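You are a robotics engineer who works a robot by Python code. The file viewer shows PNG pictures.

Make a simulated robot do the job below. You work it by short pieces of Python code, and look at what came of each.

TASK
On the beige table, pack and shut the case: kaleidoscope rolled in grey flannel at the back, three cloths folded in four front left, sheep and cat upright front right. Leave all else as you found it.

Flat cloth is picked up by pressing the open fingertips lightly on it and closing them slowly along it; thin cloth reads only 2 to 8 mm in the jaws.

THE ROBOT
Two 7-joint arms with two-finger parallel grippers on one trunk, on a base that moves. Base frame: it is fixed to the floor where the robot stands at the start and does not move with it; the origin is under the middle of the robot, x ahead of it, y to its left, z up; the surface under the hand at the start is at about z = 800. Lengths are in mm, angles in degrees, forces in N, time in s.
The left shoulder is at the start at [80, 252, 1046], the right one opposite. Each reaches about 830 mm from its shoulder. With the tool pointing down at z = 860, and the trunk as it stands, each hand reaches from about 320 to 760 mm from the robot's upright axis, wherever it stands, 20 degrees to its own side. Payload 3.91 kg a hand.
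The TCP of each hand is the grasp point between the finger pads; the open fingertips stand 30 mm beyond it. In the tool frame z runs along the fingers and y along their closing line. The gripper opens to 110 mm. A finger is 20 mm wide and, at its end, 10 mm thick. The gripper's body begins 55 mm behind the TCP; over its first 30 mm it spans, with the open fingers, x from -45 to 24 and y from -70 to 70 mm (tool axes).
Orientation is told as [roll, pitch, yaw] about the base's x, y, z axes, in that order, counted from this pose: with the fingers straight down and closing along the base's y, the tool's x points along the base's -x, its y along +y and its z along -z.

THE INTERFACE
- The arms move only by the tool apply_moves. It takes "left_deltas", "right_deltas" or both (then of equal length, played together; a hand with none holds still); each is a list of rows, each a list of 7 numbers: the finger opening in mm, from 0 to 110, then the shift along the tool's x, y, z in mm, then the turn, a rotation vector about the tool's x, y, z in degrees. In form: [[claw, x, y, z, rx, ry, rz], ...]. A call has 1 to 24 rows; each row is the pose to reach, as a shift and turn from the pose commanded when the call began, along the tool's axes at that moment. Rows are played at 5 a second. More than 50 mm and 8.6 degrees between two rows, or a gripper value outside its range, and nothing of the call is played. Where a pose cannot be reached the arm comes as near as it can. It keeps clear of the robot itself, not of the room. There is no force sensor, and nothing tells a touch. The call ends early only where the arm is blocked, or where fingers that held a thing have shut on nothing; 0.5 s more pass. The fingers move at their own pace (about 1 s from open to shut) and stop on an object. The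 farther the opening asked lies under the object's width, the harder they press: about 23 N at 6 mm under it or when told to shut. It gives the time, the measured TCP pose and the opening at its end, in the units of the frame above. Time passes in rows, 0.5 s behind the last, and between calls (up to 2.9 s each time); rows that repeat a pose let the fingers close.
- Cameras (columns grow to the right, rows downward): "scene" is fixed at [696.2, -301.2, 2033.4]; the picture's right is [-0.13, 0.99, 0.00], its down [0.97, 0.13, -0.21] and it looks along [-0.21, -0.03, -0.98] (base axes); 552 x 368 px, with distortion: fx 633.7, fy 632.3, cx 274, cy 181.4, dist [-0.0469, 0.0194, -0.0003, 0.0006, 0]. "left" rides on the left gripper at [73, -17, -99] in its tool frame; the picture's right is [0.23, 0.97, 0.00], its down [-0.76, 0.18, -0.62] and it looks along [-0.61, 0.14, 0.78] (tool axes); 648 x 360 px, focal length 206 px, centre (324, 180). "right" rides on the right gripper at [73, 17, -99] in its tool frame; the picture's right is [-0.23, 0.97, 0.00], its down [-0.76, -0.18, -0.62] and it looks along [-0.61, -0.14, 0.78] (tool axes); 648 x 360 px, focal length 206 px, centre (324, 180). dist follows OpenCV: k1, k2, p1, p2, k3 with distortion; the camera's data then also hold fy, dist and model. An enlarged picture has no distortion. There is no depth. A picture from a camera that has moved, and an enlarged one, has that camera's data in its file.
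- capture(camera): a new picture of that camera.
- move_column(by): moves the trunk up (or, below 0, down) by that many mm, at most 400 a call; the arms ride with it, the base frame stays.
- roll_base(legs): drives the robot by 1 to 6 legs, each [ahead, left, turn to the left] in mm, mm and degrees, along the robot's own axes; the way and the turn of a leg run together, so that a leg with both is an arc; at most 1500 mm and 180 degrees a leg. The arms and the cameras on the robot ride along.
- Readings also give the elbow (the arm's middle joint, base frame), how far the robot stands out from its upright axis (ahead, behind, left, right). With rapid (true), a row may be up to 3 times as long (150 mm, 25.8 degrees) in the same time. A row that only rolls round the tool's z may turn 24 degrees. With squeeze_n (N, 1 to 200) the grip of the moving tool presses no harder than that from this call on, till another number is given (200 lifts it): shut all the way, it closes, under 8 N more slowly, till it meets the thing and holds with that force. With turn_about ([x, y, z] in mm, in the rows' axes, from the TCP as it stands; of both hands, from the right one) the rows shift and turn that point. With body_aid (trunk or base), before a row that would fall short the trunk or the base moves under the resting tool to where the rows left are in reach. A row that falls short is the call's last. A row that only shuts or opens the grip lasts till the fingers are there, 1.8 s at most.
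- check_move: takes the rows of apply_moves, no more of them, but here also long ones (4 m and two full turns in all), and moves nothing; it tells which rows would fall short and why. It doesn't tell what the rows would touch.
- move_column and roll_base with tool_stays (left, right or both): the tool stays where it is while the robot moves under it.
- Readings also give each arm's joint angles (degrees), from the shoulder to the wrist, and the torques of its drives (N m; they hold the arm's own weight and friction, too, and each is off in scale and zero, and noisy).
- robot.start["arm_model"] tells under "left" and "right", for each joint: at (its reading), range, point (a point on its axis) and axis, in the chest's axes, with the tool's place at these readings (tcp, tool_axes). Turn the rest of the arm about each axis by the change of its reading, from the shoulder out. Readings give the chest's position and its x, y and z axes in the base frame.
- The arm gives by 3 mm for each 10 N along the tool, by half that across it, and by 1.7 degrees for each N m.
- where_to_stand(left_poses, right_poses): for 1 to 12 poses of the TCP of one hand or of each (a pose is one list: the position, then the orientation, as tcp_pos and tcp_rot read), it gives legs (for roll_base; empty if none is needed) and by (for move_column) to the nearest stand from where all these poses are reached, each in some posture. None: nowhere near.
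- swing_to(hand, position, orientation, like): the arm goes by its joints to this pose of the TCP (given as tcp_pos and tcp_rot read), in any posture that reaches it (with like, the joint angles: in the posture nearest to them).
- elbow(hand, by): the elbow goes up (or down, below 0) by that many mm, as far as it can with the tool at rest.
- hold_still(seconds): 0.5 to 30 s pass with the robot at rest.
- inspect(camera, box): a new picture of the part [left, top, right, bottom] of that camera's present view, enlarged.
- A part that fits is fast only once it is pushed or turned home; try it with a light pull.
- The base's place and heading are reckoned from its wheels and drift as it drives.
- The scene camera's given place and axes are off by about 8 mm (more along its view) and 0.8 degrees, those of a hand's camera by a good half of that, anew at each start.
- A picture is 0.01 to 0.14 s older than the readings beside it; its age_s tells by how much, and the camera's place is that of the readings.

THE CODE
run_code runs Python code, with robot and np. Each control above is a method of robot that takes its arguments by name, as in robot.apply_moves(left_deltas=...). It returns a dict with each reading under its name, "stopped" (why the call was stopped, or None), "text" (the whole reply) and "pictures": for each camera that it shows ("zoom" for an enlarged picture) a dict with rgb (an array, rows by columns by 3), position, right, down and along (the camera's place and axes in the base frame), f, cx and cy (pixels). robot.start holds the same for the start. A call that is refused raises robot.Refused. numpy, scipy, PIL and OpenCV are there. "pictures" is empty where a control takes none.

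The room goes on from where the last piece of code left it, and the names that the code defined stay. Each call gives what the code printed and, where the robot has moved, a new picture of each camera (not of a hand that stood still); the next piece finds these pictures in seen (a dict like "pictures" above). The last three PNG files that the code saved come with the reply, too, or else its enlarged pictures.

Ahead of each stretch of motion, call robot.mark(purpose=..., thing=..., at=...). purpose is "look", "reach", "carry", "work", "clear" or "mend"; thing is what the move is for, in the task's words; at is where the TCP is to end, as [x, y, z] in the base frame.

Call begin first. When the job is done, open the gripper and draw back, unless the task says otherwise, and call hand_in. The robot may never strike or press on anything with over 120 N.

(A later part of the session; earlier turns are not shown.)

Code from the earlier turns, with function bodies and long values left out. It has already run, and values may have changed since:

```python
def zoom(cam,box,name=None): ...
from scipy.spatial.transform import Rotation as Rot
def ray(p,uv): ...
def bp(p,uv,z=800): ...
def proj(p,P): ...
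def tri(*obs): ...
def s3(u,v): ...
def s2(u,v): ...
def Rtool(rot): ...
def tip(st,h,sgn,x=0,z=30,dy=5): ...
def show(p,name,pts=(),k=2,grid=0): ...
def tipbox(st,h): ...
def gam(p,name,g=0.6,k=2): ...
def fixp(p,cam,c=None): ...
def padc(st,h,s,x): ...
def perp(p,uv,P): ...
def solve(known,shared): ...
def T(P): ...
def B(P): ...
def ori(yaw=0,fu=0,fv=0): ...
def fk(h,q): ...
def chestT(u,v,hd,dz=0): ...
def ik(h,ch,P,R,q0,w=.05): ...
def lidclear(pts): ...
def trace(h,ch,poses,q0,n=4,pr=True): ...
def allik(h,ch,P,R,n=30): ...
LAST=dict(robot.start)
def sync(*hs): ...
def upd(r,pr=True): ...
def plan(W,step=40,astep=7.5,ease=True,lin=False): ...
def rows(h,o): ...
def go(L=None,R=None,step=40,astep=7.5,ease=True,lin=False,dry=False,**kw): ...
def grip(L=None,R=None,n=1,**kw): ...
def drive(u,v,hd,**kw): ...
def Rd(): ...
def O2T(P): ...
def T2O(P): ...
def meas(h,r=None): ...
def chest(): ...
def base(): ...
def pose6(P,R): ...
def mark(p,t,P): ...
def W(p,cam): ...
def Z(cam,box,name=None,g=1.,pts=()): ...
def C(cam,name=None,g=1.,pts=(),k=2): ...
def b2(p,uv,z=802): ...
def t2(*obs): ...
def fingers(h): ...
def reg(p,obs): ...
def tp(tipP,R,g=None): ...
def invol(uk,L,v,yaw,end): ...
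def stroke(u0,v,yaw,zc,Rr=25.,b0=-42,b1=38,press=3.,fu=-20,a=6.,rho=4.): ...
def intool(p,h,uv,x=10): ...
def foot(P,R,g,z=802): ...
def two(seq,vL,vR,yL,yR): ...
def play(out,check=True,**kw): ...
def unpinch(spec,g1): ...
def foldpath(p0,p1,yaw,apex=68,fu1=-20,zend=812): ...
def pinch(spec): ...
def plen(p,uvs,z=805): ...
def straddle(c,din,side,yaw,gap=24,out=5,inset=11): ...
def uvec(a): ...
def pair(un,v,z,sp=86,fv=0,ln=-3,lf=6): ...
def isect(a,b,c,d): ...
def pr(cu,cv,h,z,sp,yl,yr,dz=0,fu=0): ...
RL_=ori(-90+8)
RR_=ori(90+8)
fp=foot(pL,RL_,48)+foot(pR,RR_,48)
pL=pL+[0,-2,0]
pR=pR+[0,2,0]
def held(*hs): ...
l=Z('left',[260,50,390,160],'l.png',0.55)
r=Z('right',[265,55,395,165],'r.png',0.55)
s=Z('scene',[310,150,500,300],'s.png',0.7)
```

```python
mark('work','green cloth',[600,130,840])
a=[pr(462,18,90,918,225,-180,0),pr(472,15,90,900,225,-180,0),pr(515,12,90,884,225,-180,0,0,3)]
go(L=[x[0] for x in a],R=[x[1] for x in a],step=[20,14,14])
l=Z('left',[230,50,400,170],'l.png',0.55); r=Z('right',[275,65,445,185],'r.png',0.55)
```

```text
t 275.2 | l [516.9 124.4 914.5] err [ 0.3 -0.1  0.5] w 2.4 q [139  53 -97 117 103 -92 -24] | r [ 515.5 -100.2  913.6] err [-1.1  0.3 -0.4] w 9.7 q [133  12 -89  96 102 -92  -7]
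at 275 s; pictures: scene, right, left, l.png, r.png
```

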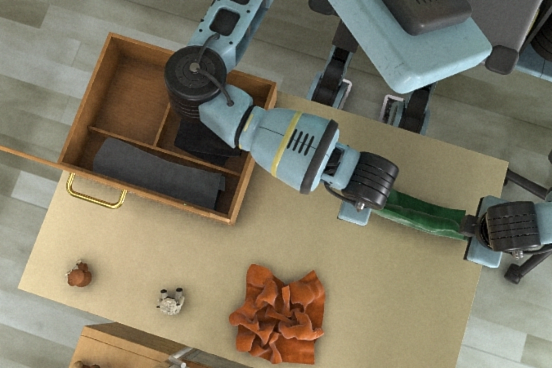

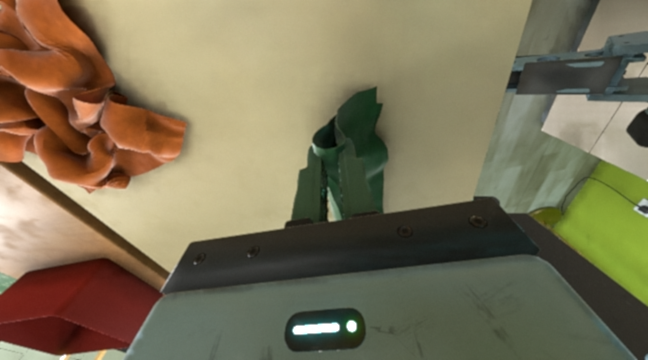

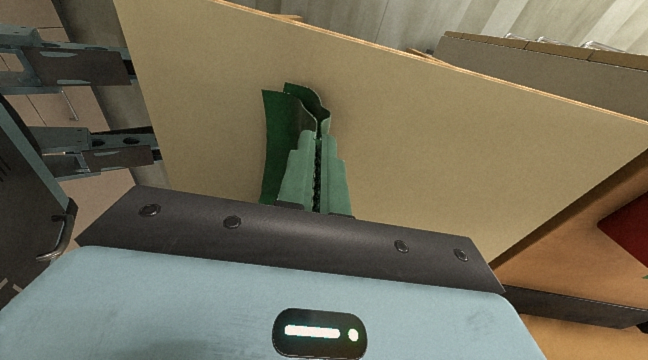

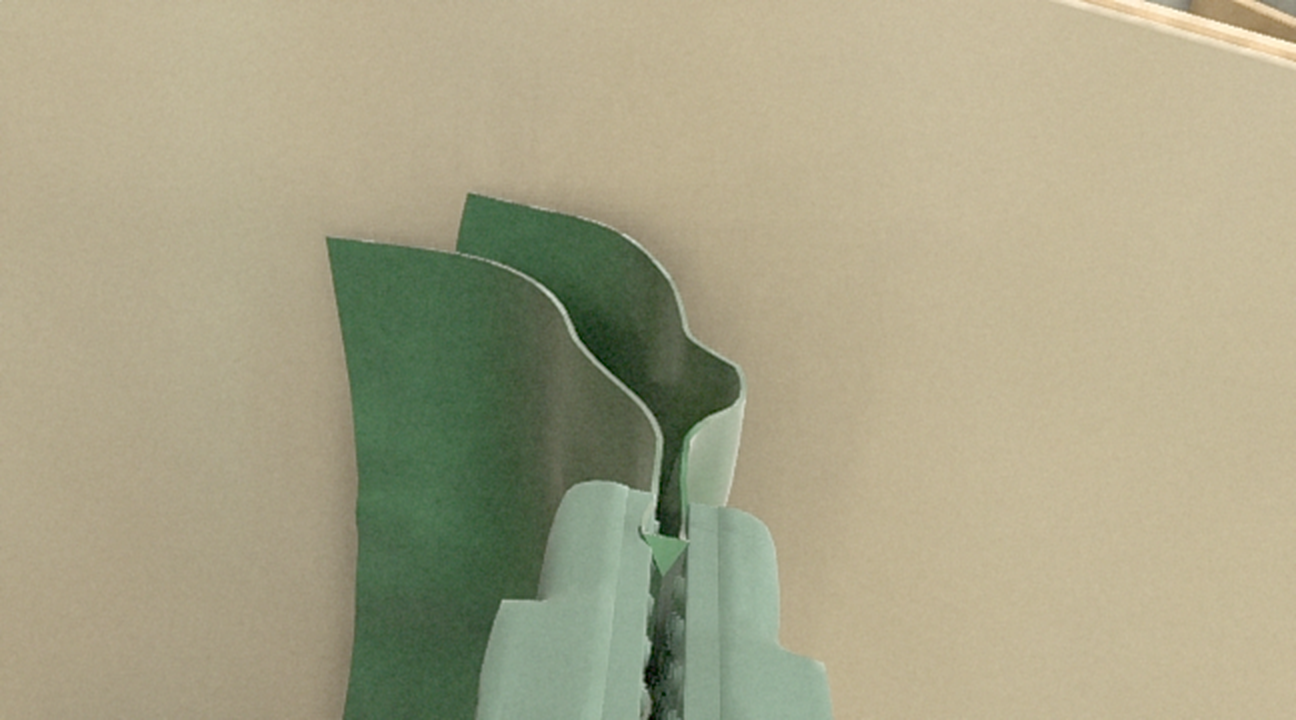

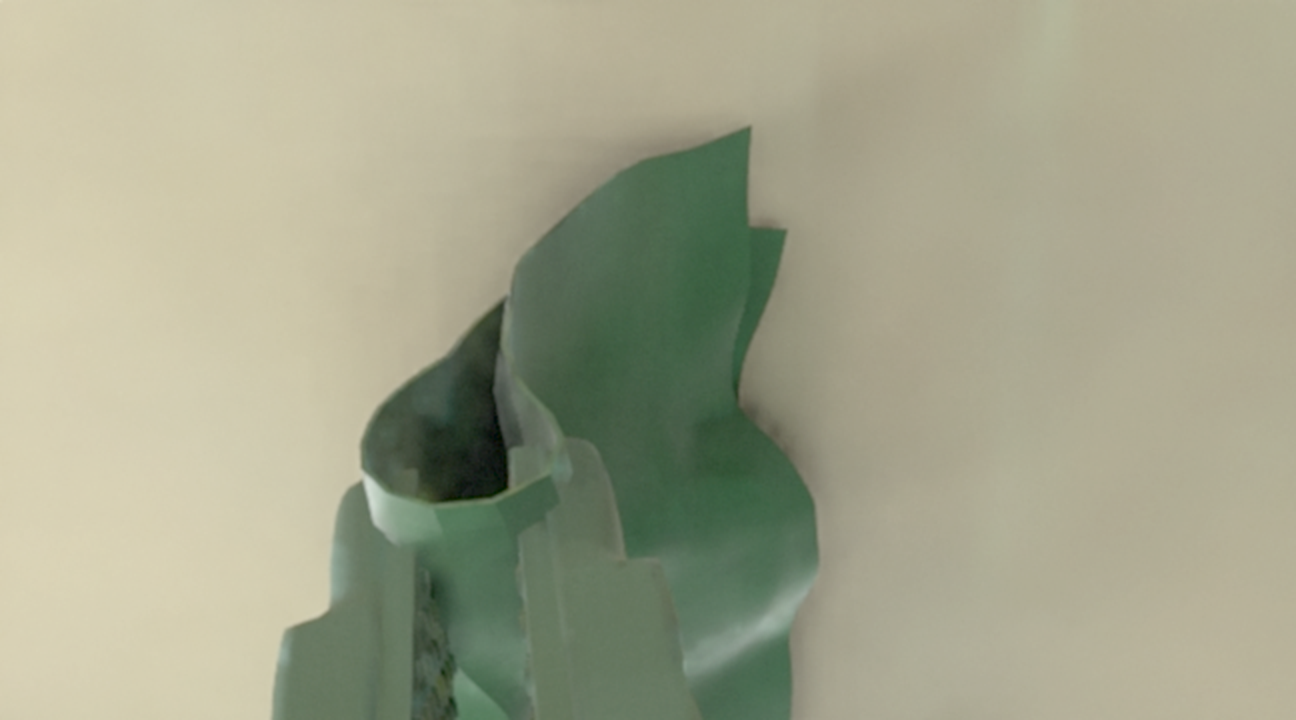

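```python
a=[pr(555,12,90,848,225,-180,0,0,8),pr(590,12,90,813,225,-180,0,0,14)]
go(L=[x[0] for x in a],R=[x[1] for x in a],step=20)
mark('clear','green cloth',[600,80,900])
grip(L=28,R=28)
a=[pr(602,12,90,826,225,-180,0,0,14),pr(612,12,90,860,225,-180,0,0,8)]
go(L=[a[0][0],a[1][0],tp([610,85,885],ori(-125,6),52)],R=[a[0][1],a[1][1],tp([540,-65,885],ori(55,0),52)],step=[14,25,35])
l=C('left','l.png',0.55); r=C('right','r.png',0.6); s=Z('scene',[310,150,500,300],'s.png',0.7)
```

```text
t 277.8 | l [597.3 124.7 842.5] err [0.  0.2 0.4] w 2.4 q [ 130   41 -101   90  105  -92  -40] | r [ 597.7 -100.4  842.4] err [0.5 0.1 0.3] w 9.7 q [124   3 -93  65 103 -95 -30]
t 278.4 | l [597.2 124.8 842.6] err [-0.1  0.3  0.5] w 28.4 q [ 130   41 -101   90  105  -92  -40] | r [ 597.5 -100.3  842.4] err [0.2 0.2 0.3] w 27.8 q [124   3 -93  65 103 -95 -30]
t 280.7 | l [613.1  84.7 915.2] err [ 0.  -0.3  0.4] w 52.4 q [135  37 -96  90 104 -95 -70] | r [539.8 -65.3 915.2] err [-0.2 -0.3  0.2] w 51.6 q [135   5 -92  87 101 -89  25]
at 281 s; pictures: scene, right, left, l.png, r.png, s.png
```

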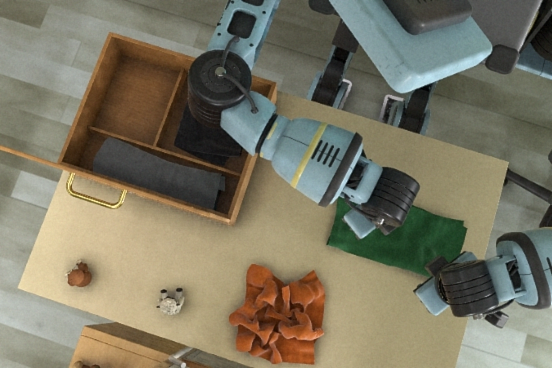

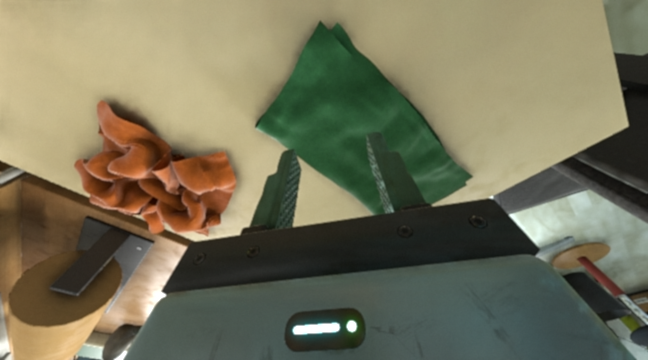

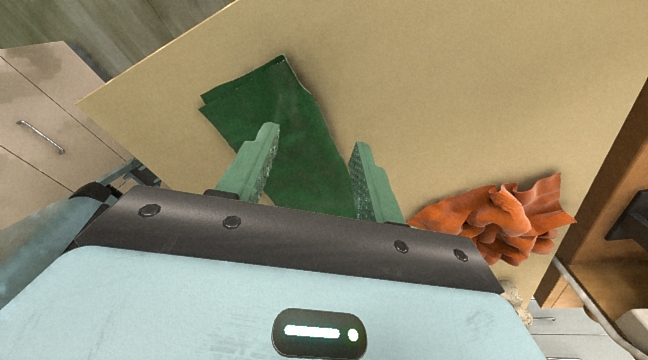

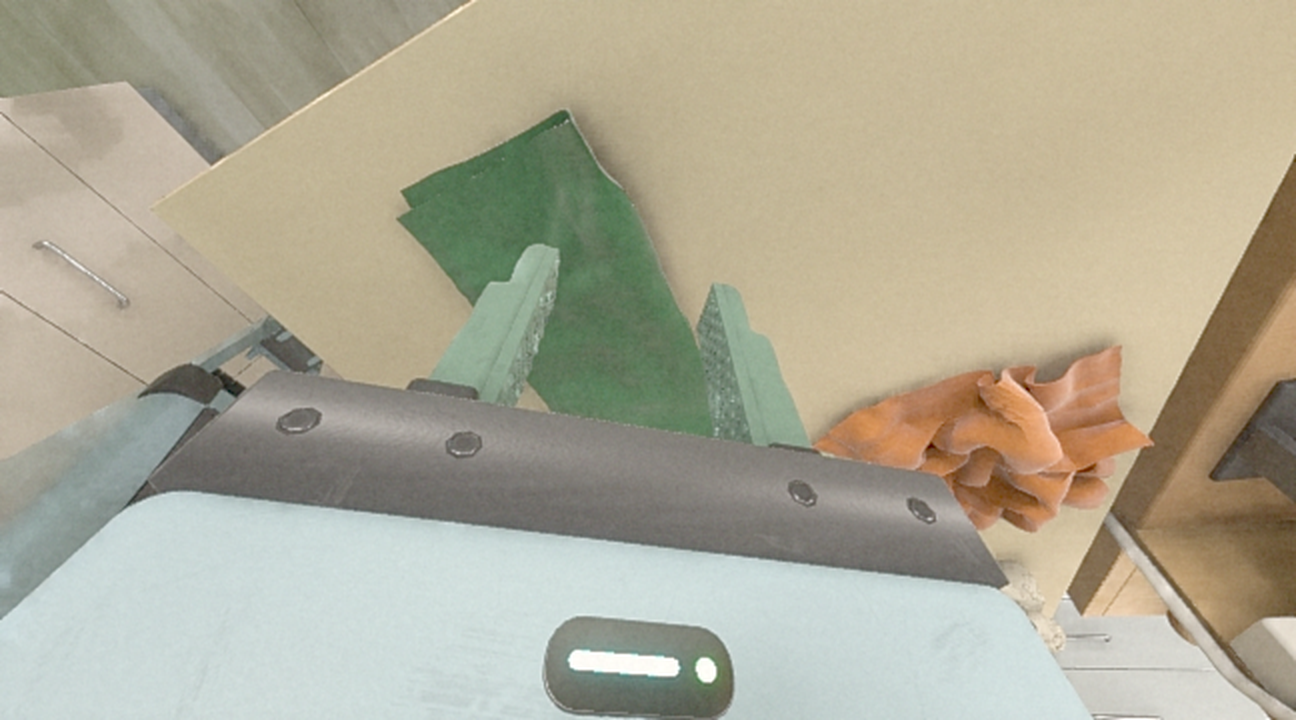

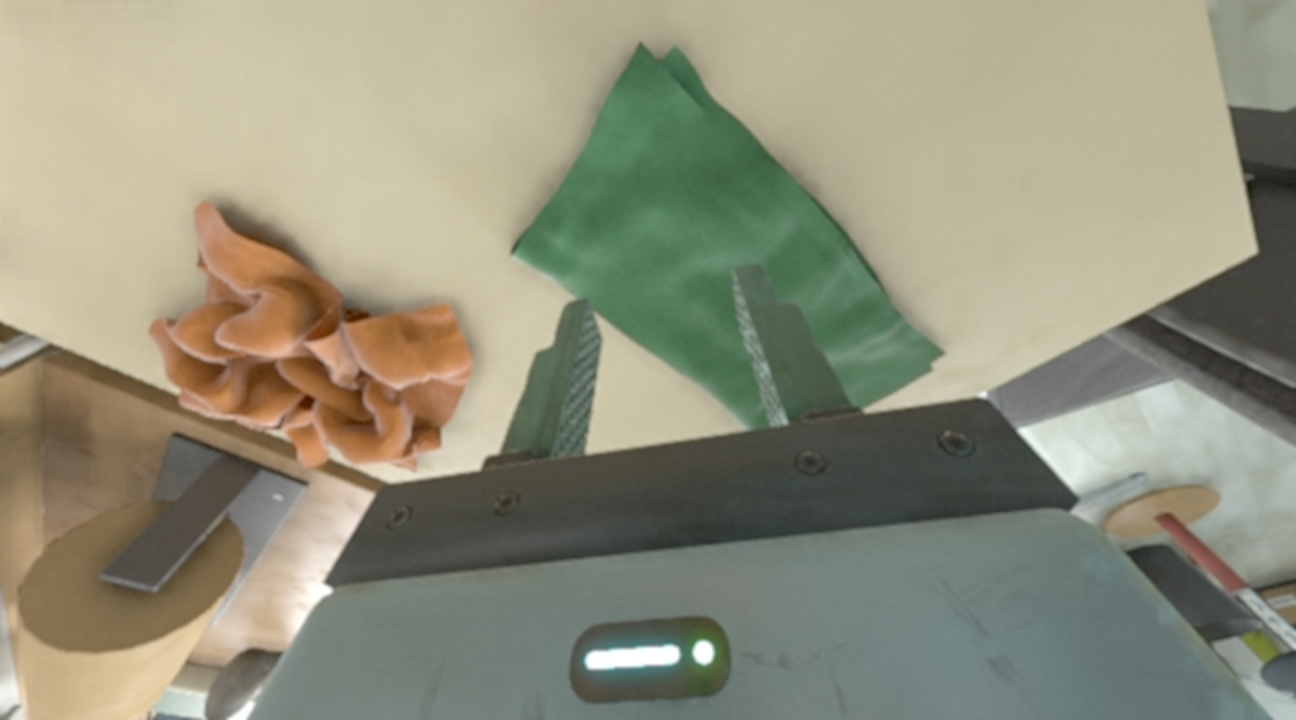

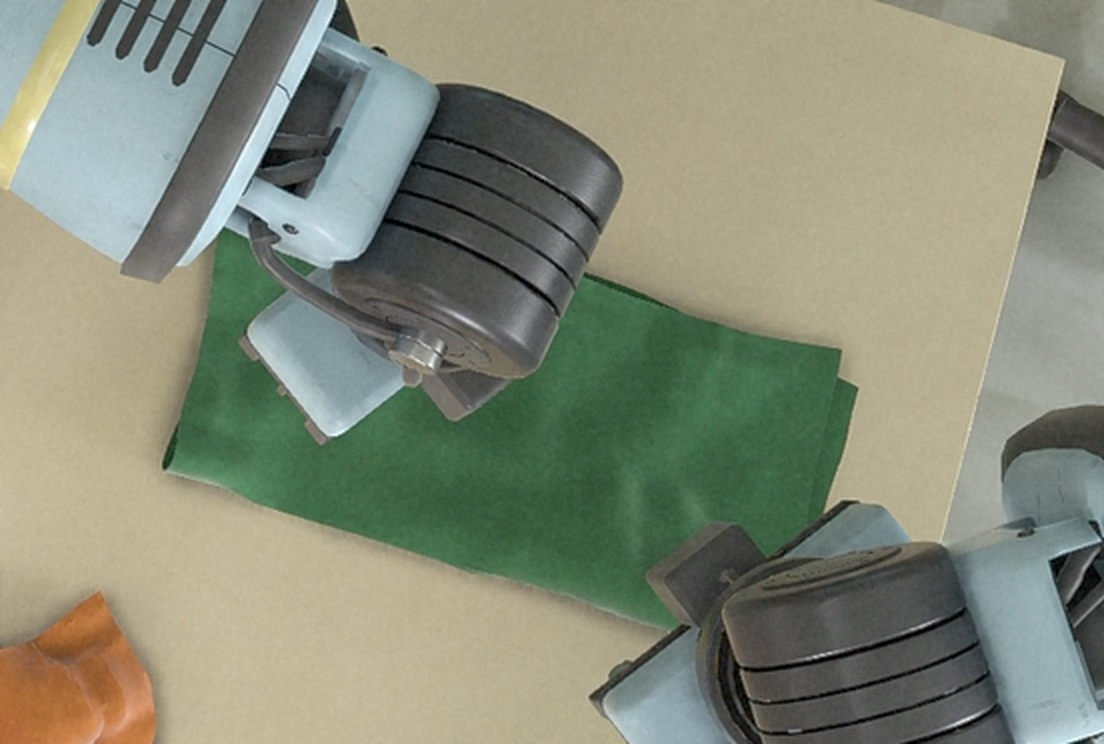

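```python
for n,uv in dict(tL=(841,349),bL=(858,387),cR=(165,468),cm=(480,575),nm=(590,275)).items(): print('s',n,b2(s,uv,803).round(0))
for n,uv in dict(tR=(641,42),bR=(675,46),cR=(513,253),tL=(944,353),nm=(830,218),n2=(780,165)).items(): print('r',n,b2(r,uv,803).round(0))
for n,uv in dict(tL=(396,219),bL=(401,191),cL=(568,110),cm=(690,320)).items(): print('l',n,b2(l,uv,803).round(0))
```

```text
s tL [473. 128. 803.]
s bL [486. 138. 803.]
s cR [ 602. -113.  803.]
s cm [603.  16. 803.]
s nm [475.  25. 803.]
r tR [ 489. -122.  803.]
r bR [ 481. -111.  803.]
r cR [ 605. -114.  803.]
r tL [477. 129. 803.]
r nm [478.  -2. 803.]
r n2 [480. -42. 803.]
l tL [472. 126. 803.]
l bL [486. 137. 803.]
l cL [589. 137. 803.]
l cm [605.  13. 803.]
at 281 s; pictures: none, as the robot has not moved
```

```python
RLm=ori(-178,6); RRm=ori(2,-3); pLm=np.array([590,10,801.6]); pRm=np.array([500,7,801.2])
mark('reach','green cloth',pLm+[0,0,30])
go(L=[tp([600,35,860],ori(-160,6),56),tp(pLm+[2,0,14],RLm,56),tp(pLm,RLm)],R=[tp([502,-18,860],ori(20,-2),56),tp(pRm+[-2,0,14],RRm,56),tp(pRm,RRm)],step=[30,25,6])
mark('work','green cloth',pLm+[0,0,30])
pinch({'left':[0,0,0],'right':[0,0,0]})
l=C('left','l.png',0.5); r=C('right','r.png',0.5); r2=Z('right',[260,70,400,170],'r2.png',0.45)
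```

```text
t 283.0 | l [592.7   9.9 834.3] err [-0.4 -0.1  2.9] w 56.4 q [ 125   29  -95   92   96  -88 -113] | r [497.2   7.5 835.3] err [-1.3  0.5  4.1] w 55.6 q [ 132   -6 -101   87   96  -78   88]
t 288.0 | l [592.4   9.6 834.4] err [-0.8 -0.4  3. ] w 3.0 q [ 125   29  -95   92   96  -89 -113] | r [498.8   8.2 835.5] err [0.3 1.2 4.3] w 9.7 q [ 132   -7 -101   86   96  -79   88]
at 288 s; pictures: scene, right, left, l.png, r.png, r2.png
```

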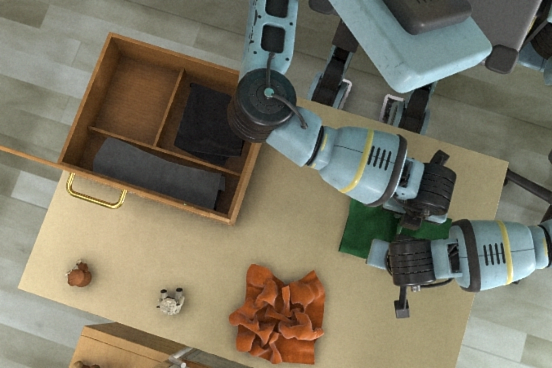

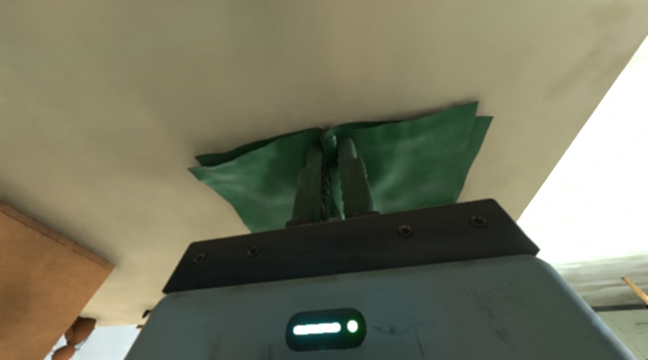

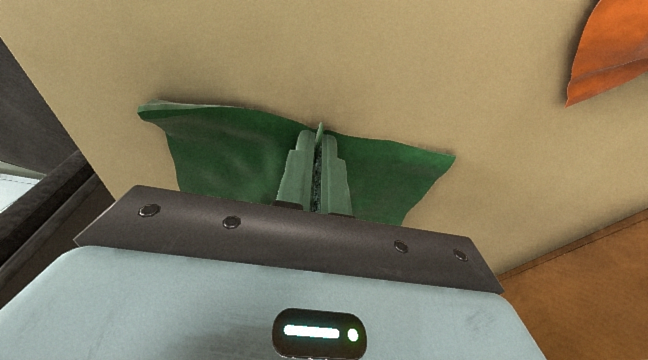

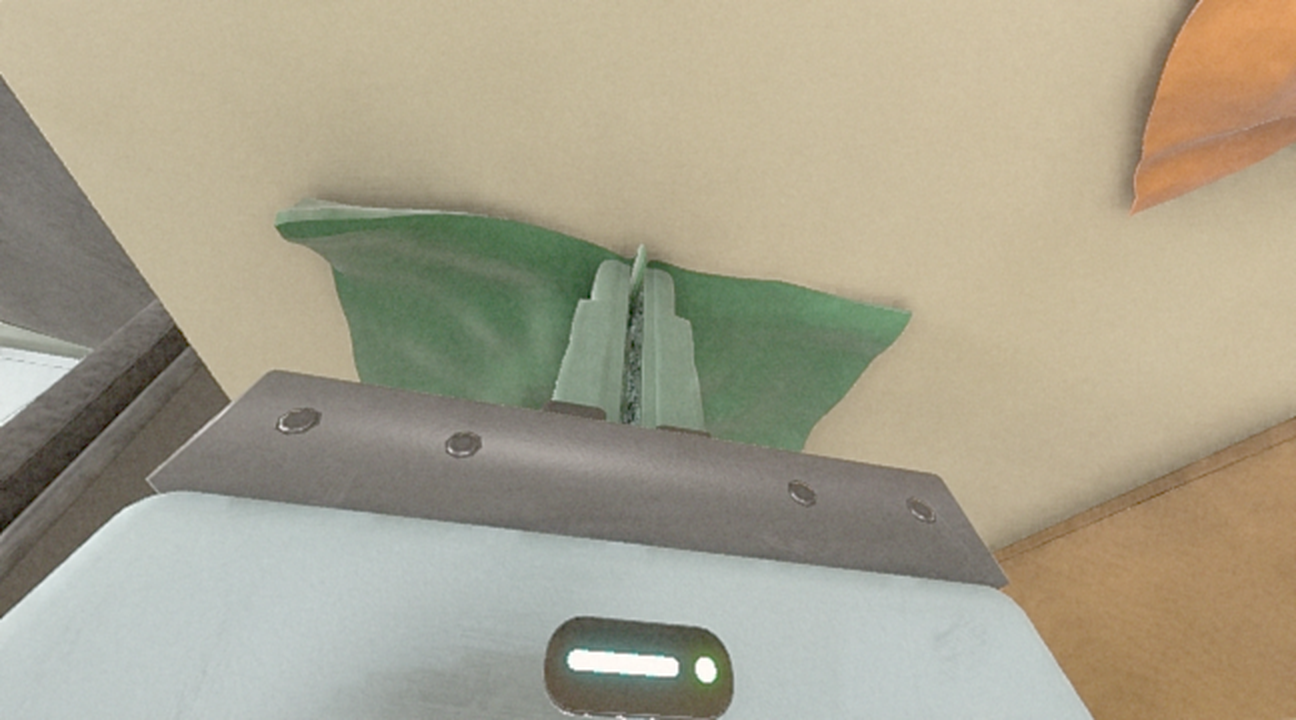

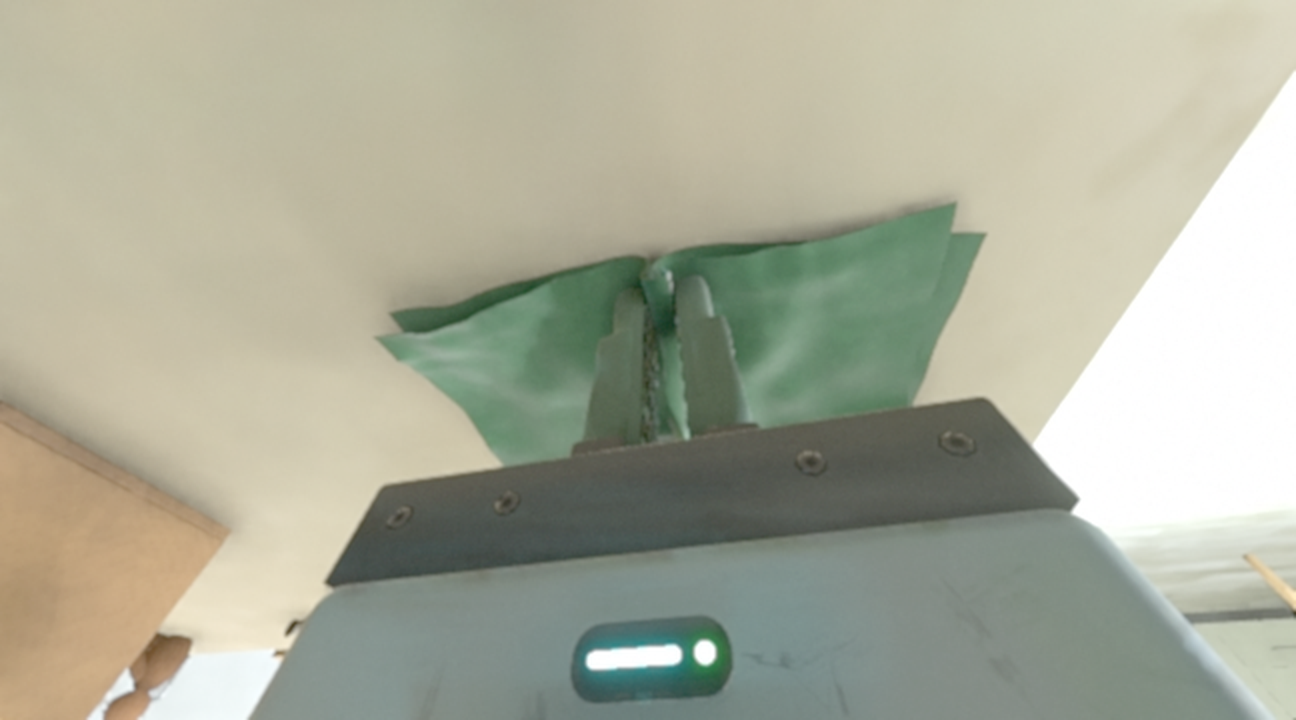

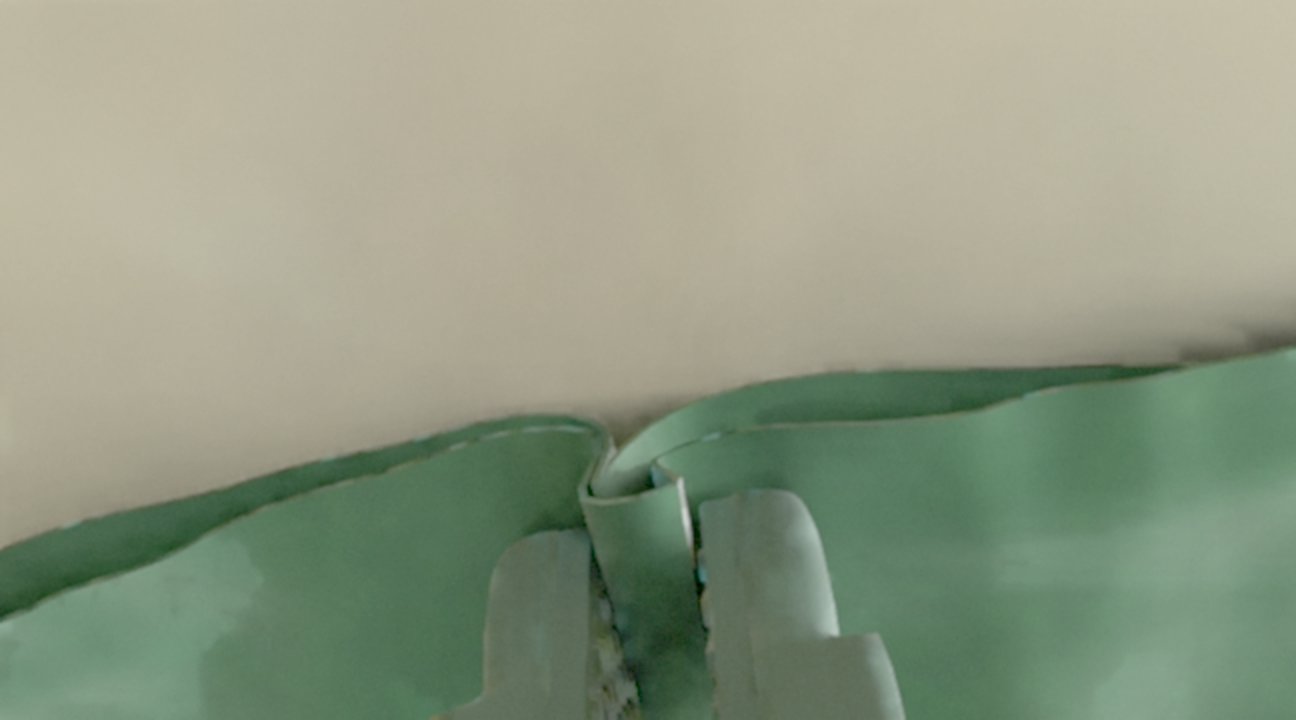

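```python
def pairh(un,v,z,h=0,sp=88,fv=0,ln=-3,lf=6):
    Rz=Rot.from_euler('z',h,degrees=True).as_matrix(); p=np.array([un,v,z])
    return tp(p+Rz@[sp,0,0],Rz@ori(-179.9,lf,fv)),tp(p,Rz@ori(0,ln,fv))
mark('carry','green cloth',[500,-454,850])
a=[pairh(500,7,825,2),pairh(497,3,875,3),pairh(488,-15,940,5)]
go(L=[x[0] for x in a],R=[x[1] for x in a],step=[12,25,30])
l=Z('left',[250,50,400,180],'l.png',0.5); r=Z('right',[255,60,405,190],'r.png',0.45)
```

```text
t 290.1 | l [578.8  -6.9 969.9] err [-0.   0.1  0.1] w 2.4 q [ 137   26  -88   90  108 -100 -107] | r [487.  -15.3 970.2] err [ 0.5 -0.2  0.2] w 9.2 q [143  -1 -90  90 106 -90  84]
at 291 s; pictures: scene, right, left, l.png, r.png
```

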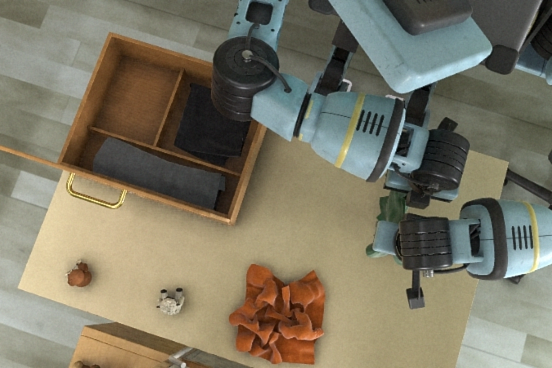

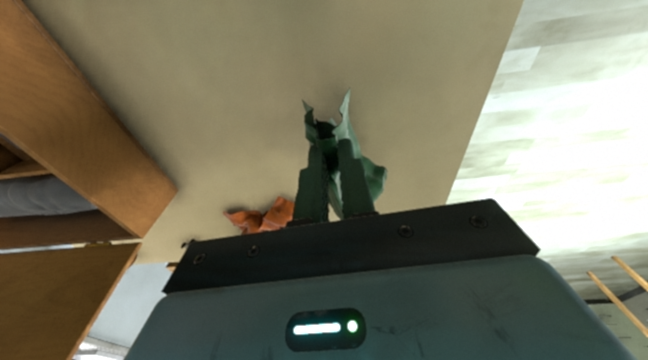

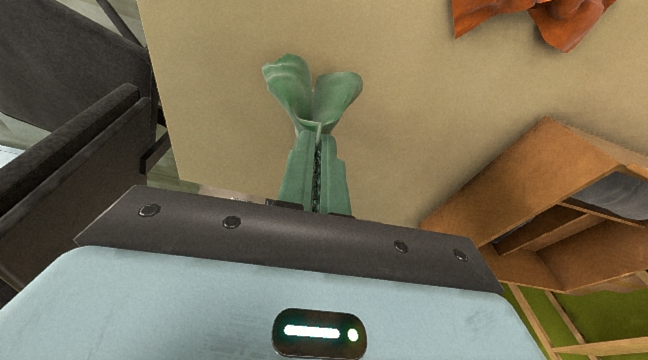

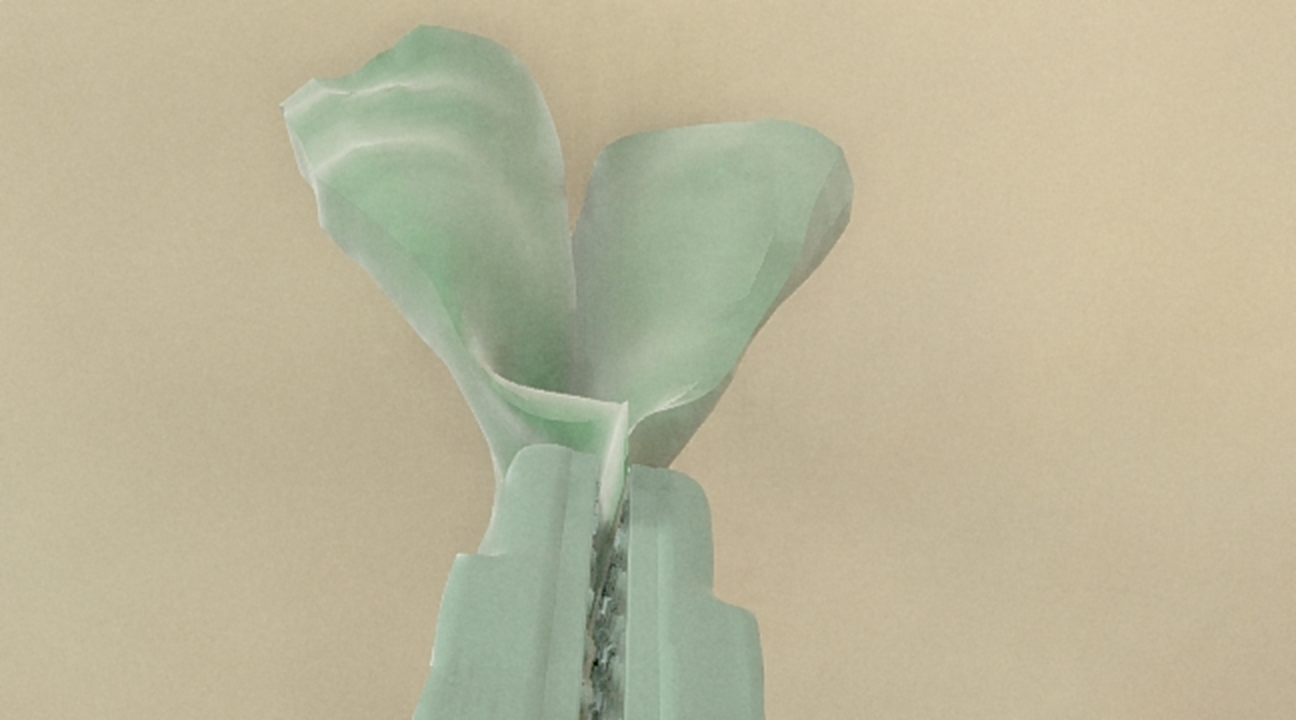

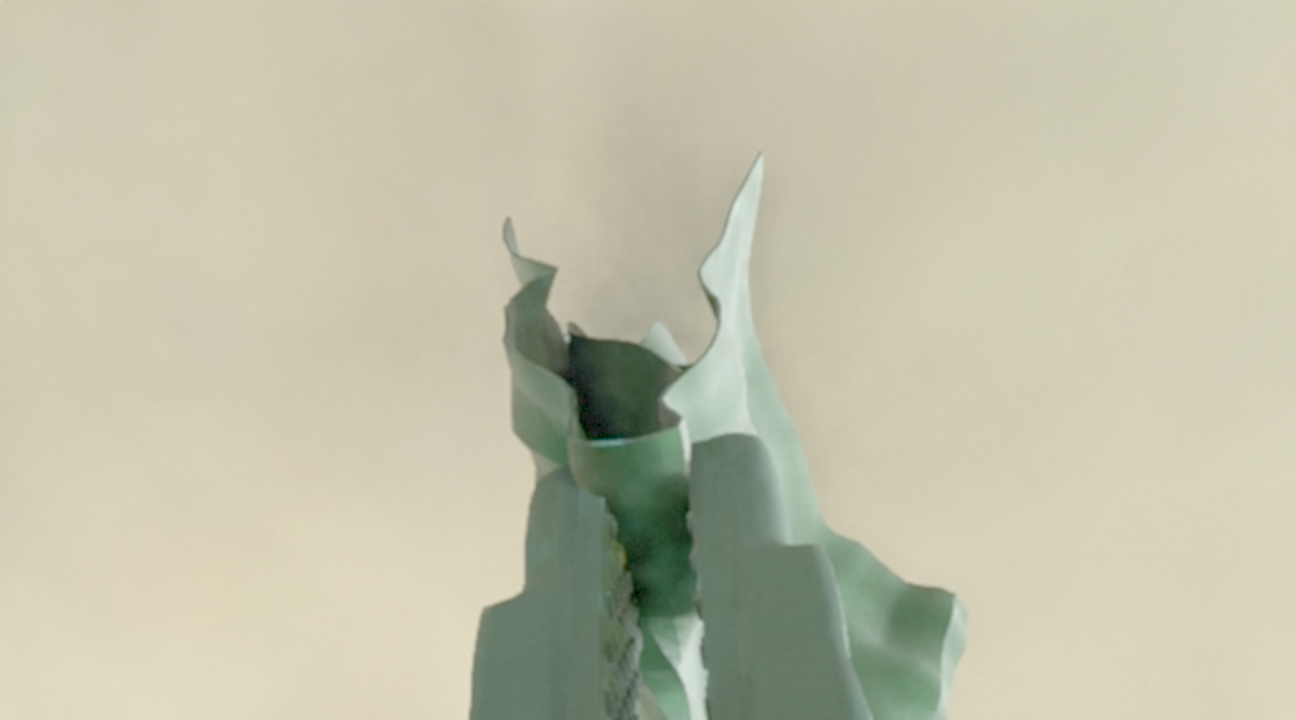

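```python
s=Z('scene',[350,175,440,275],'s.png',0.7)
r2=Z('right',[285,75,405,215],'r.png',0.4)
l2=Z('left',[245,40,385,150],'l.png',0.8)
```

```text
at 291 s; pictures: s.png, r.png, l.png
```

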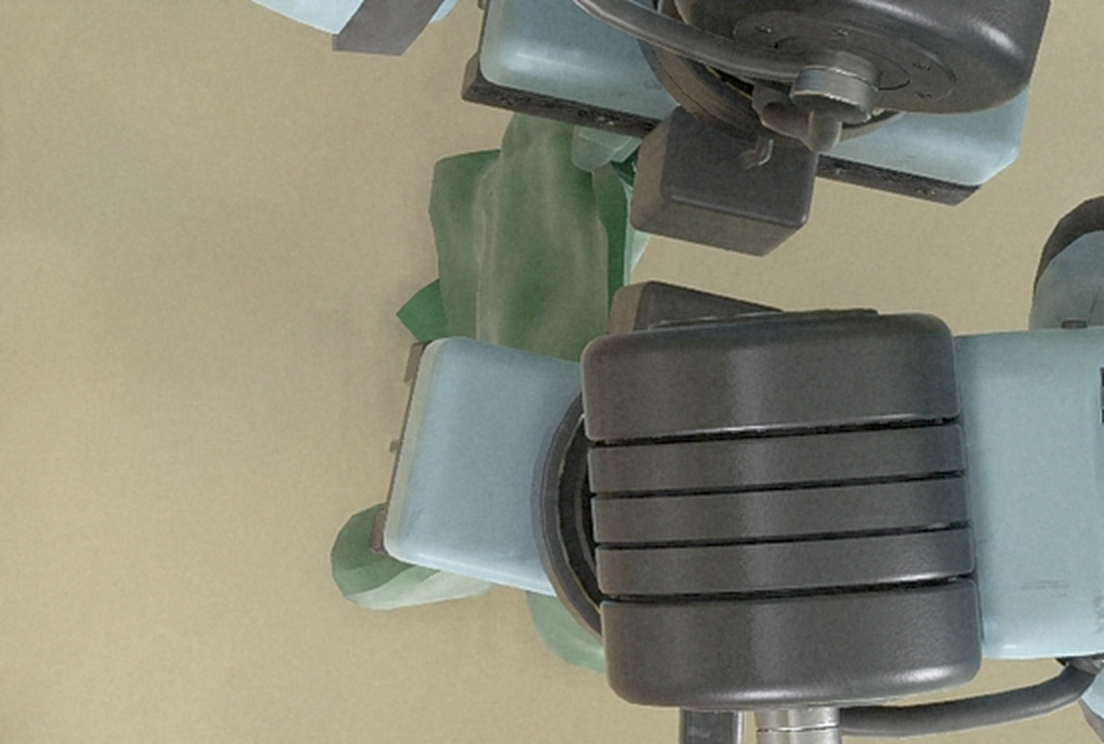

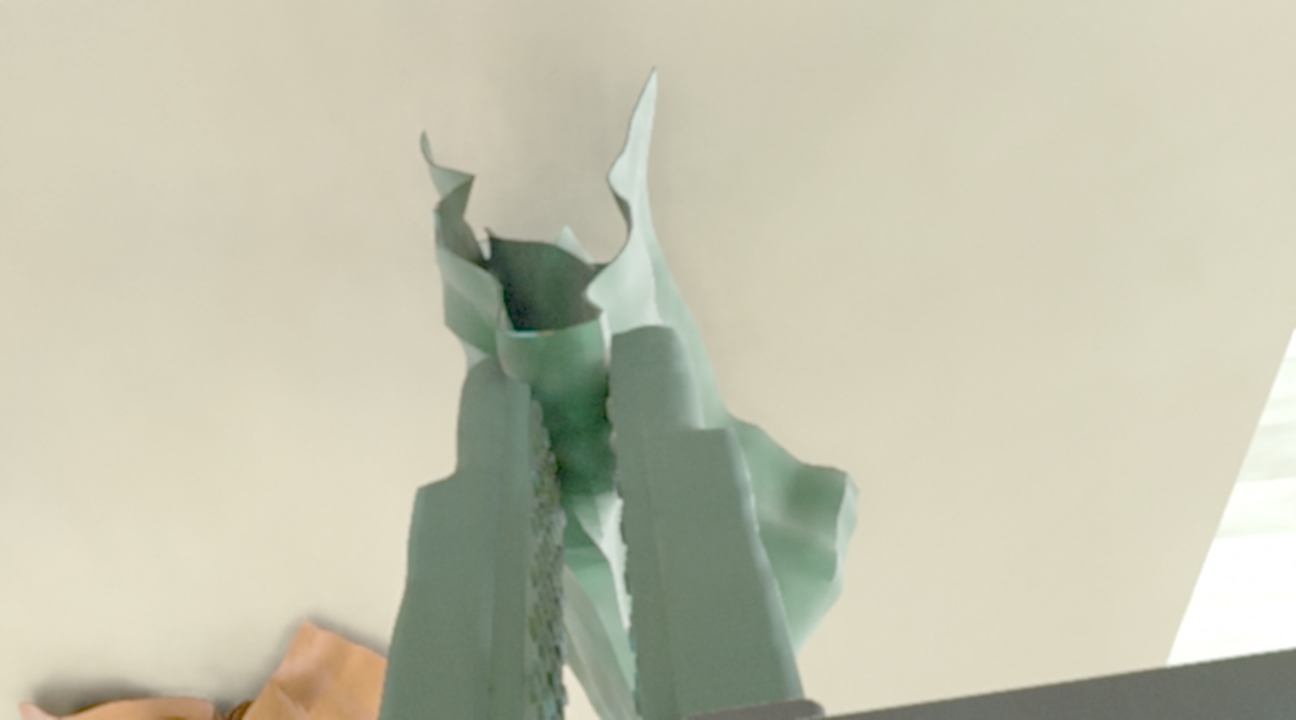

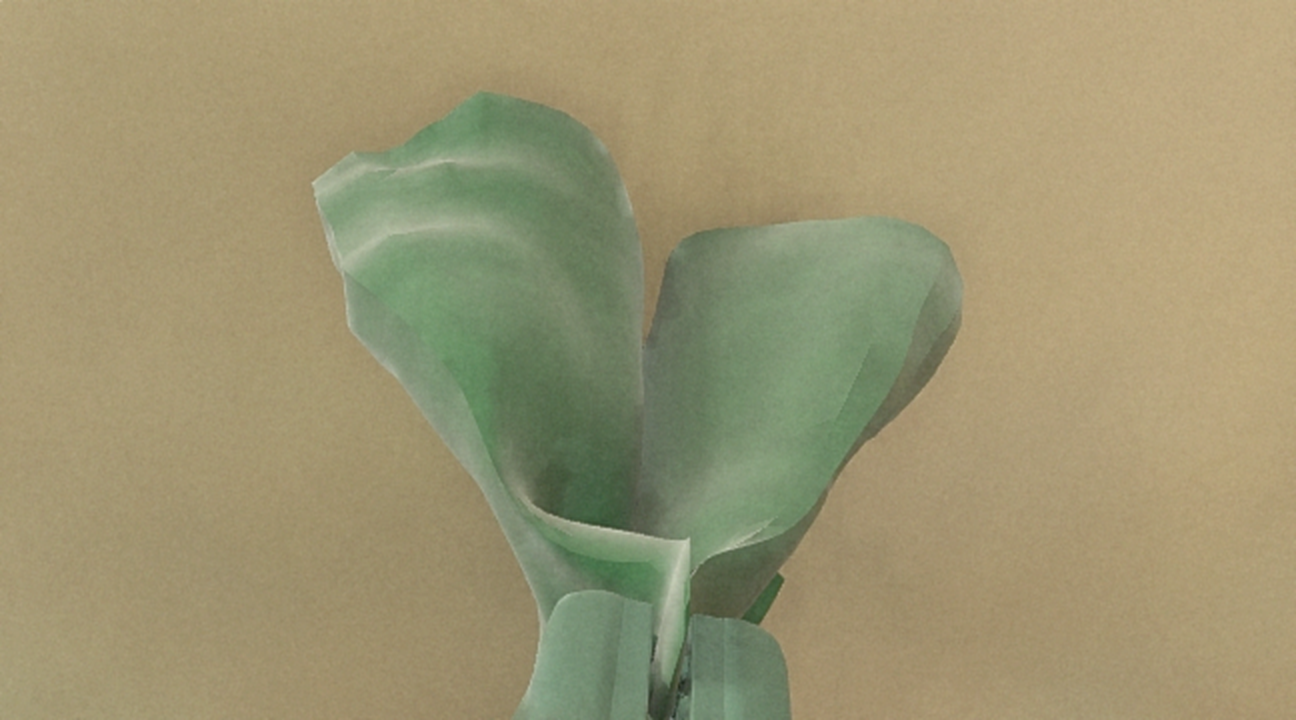

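```python
print(t2((s,(397,315)),(l2,(783,577))))
print(t2((s,(397,315)),(r2,(490,232))))
print('outer R corner',t2((s,(437,160)),(r2,(424,130))))
print('loop R',t2((s,(335,575)),(l2,(950,250))))
print('loop L',t2((r2,(848,472)),(l2,(315,182))))
for uv in [(567,228),(490,232),(540,242)]: print(uv,[b2(r2,uv,z).round(0) for z in (803,830,860)])
print(b2(r2,(654,67),830))
```

```text
(array([523.9, -42.4, 813.8]), [0.2, 0.2])
(array([522.4, -39.3, 803.5]), [1.9, 1.9])
outer R corner (array([484.7, -45.5, 831.5]), [0.2, 0.2])
loop R (array([598.4, -41.7, 840. ]), [1.3, 1.3])
loop L (array([581.4,  49.8, 847.9]), [1.1, 1.1])
(567, 228) [array([525., -17., 803.]), array([513., -17., 830.]), array([499., -16., 860.])]
(490, 232) [array([523., -38., 803.]), array([511., -35., 830.]), array([497., -32., 860.])]
(540, 242) [array([528., -25., 803.]), array([515., -24., 830.]), array([501., -22., 860.])]
[478.9   6.  830. ]
at 291 s; pictures: none, as the robot has not moved
```

```python
mark('mend','green cloth',[620,0,900])
a=[pairh(505,-12,922,4),pairh(528,-10,895,3)]
go(L=[x[0] for x in a],R=[x[1] for x in a],step=[10,8])
s=Z('scene',[335,180,455,290],'s.png',0.7); l=Z('left',[225,25,425,165],'l.png',0.6); r=Z('right',[240,60,420,200],'r.png',0.45)
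```

```text
t 293.6 | l [619.   -5.5 924.5] err [-0.  -0.3 -0.3] w 2.4 q [ 133   24  -91   82  103  -97 -116] | r [527.3 -10.1 924.8] err [ 0.8  0.  -0.2] w 9.2 q [139  -4 -94  82 103 -86  80]
at 294 s; pictures: scene, right, left, s.png, l.png, r.png
```

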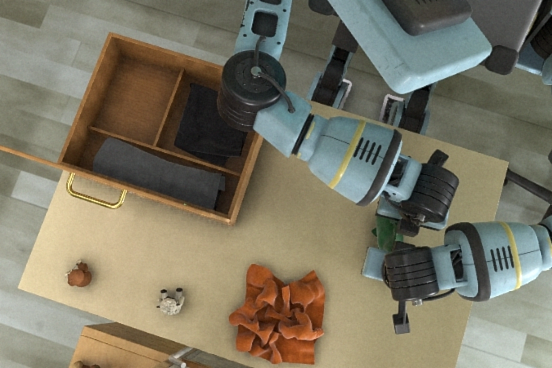

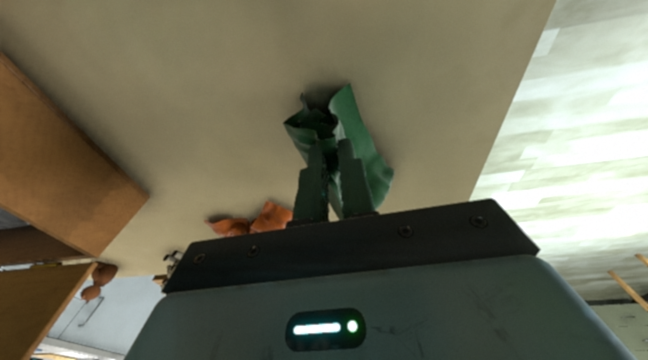

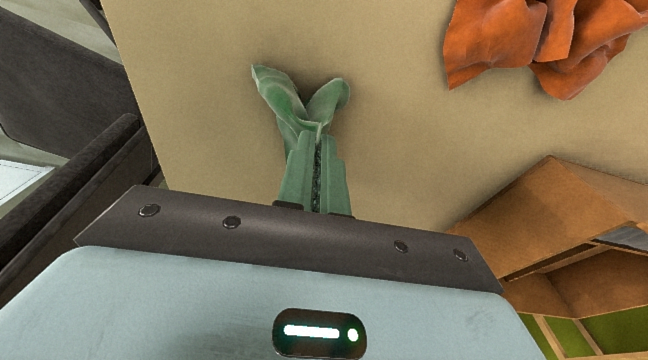

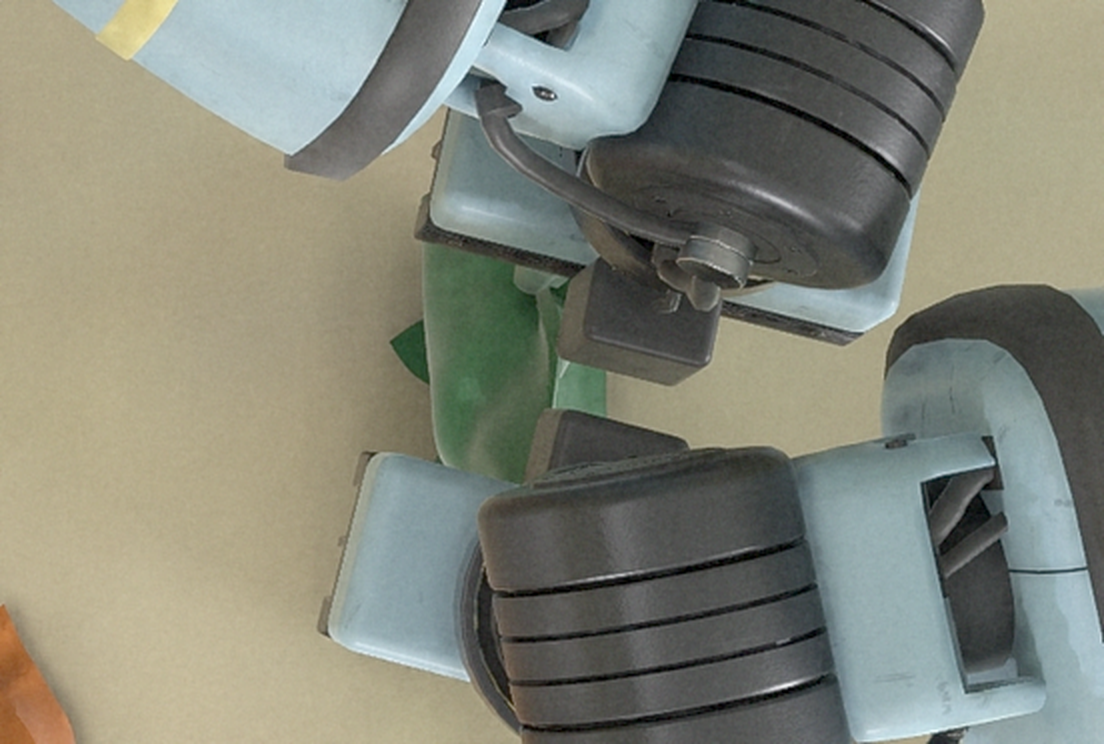

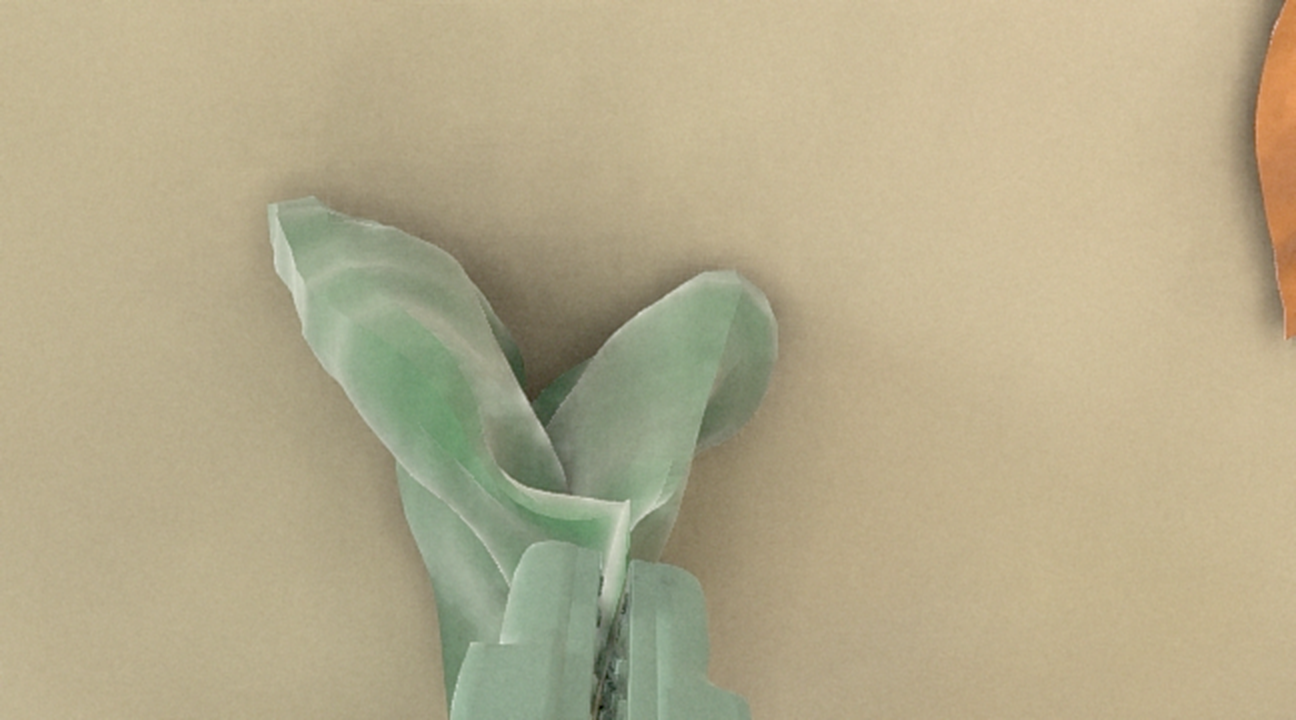

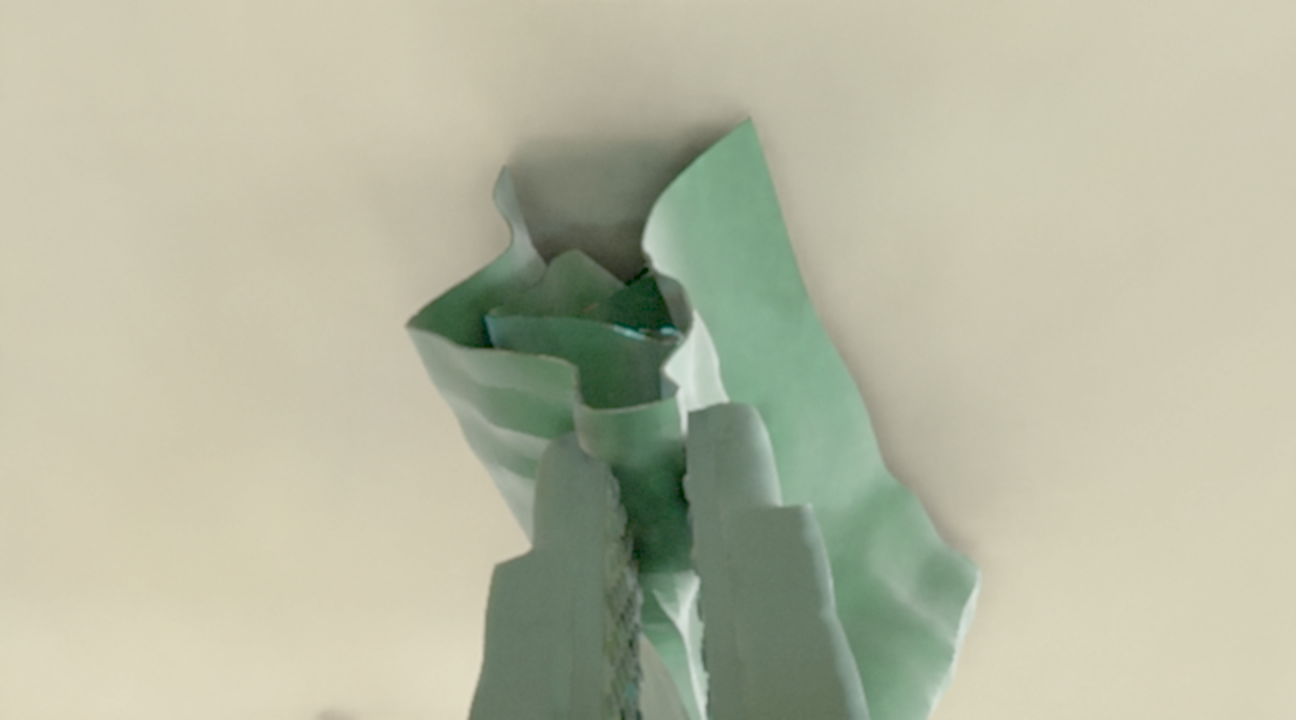

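```python
mark('mend','green cloth',[510,-20,875])
grip(R=40)
go(R=[tp([512,-14,897],ori(2,-14),76),tp([488,-20,880],ori(2,-42),76)],step=20)
r=C('right','r.png',0.5); s=Z('scene',[335,180,455,290],'s.png',0.7); r2=Z('right',[240,70,420,200],'r2.png',0.45)
```

```text
t 294.2 | r [527.2 -10.1 924.9] err [ 0.7 -0.  -0.1] w 40.2 q [139  -4 -94  82 103 -86  80]
t 296.1 | r [467.8 -19.9 903. ] err [-0.2  0.1  0.7] w 76.1 q [ 150   -8 -105  116   69  -84  123]
at 297 s; pictures: scene, right, r.png, s.png, r2.png
```

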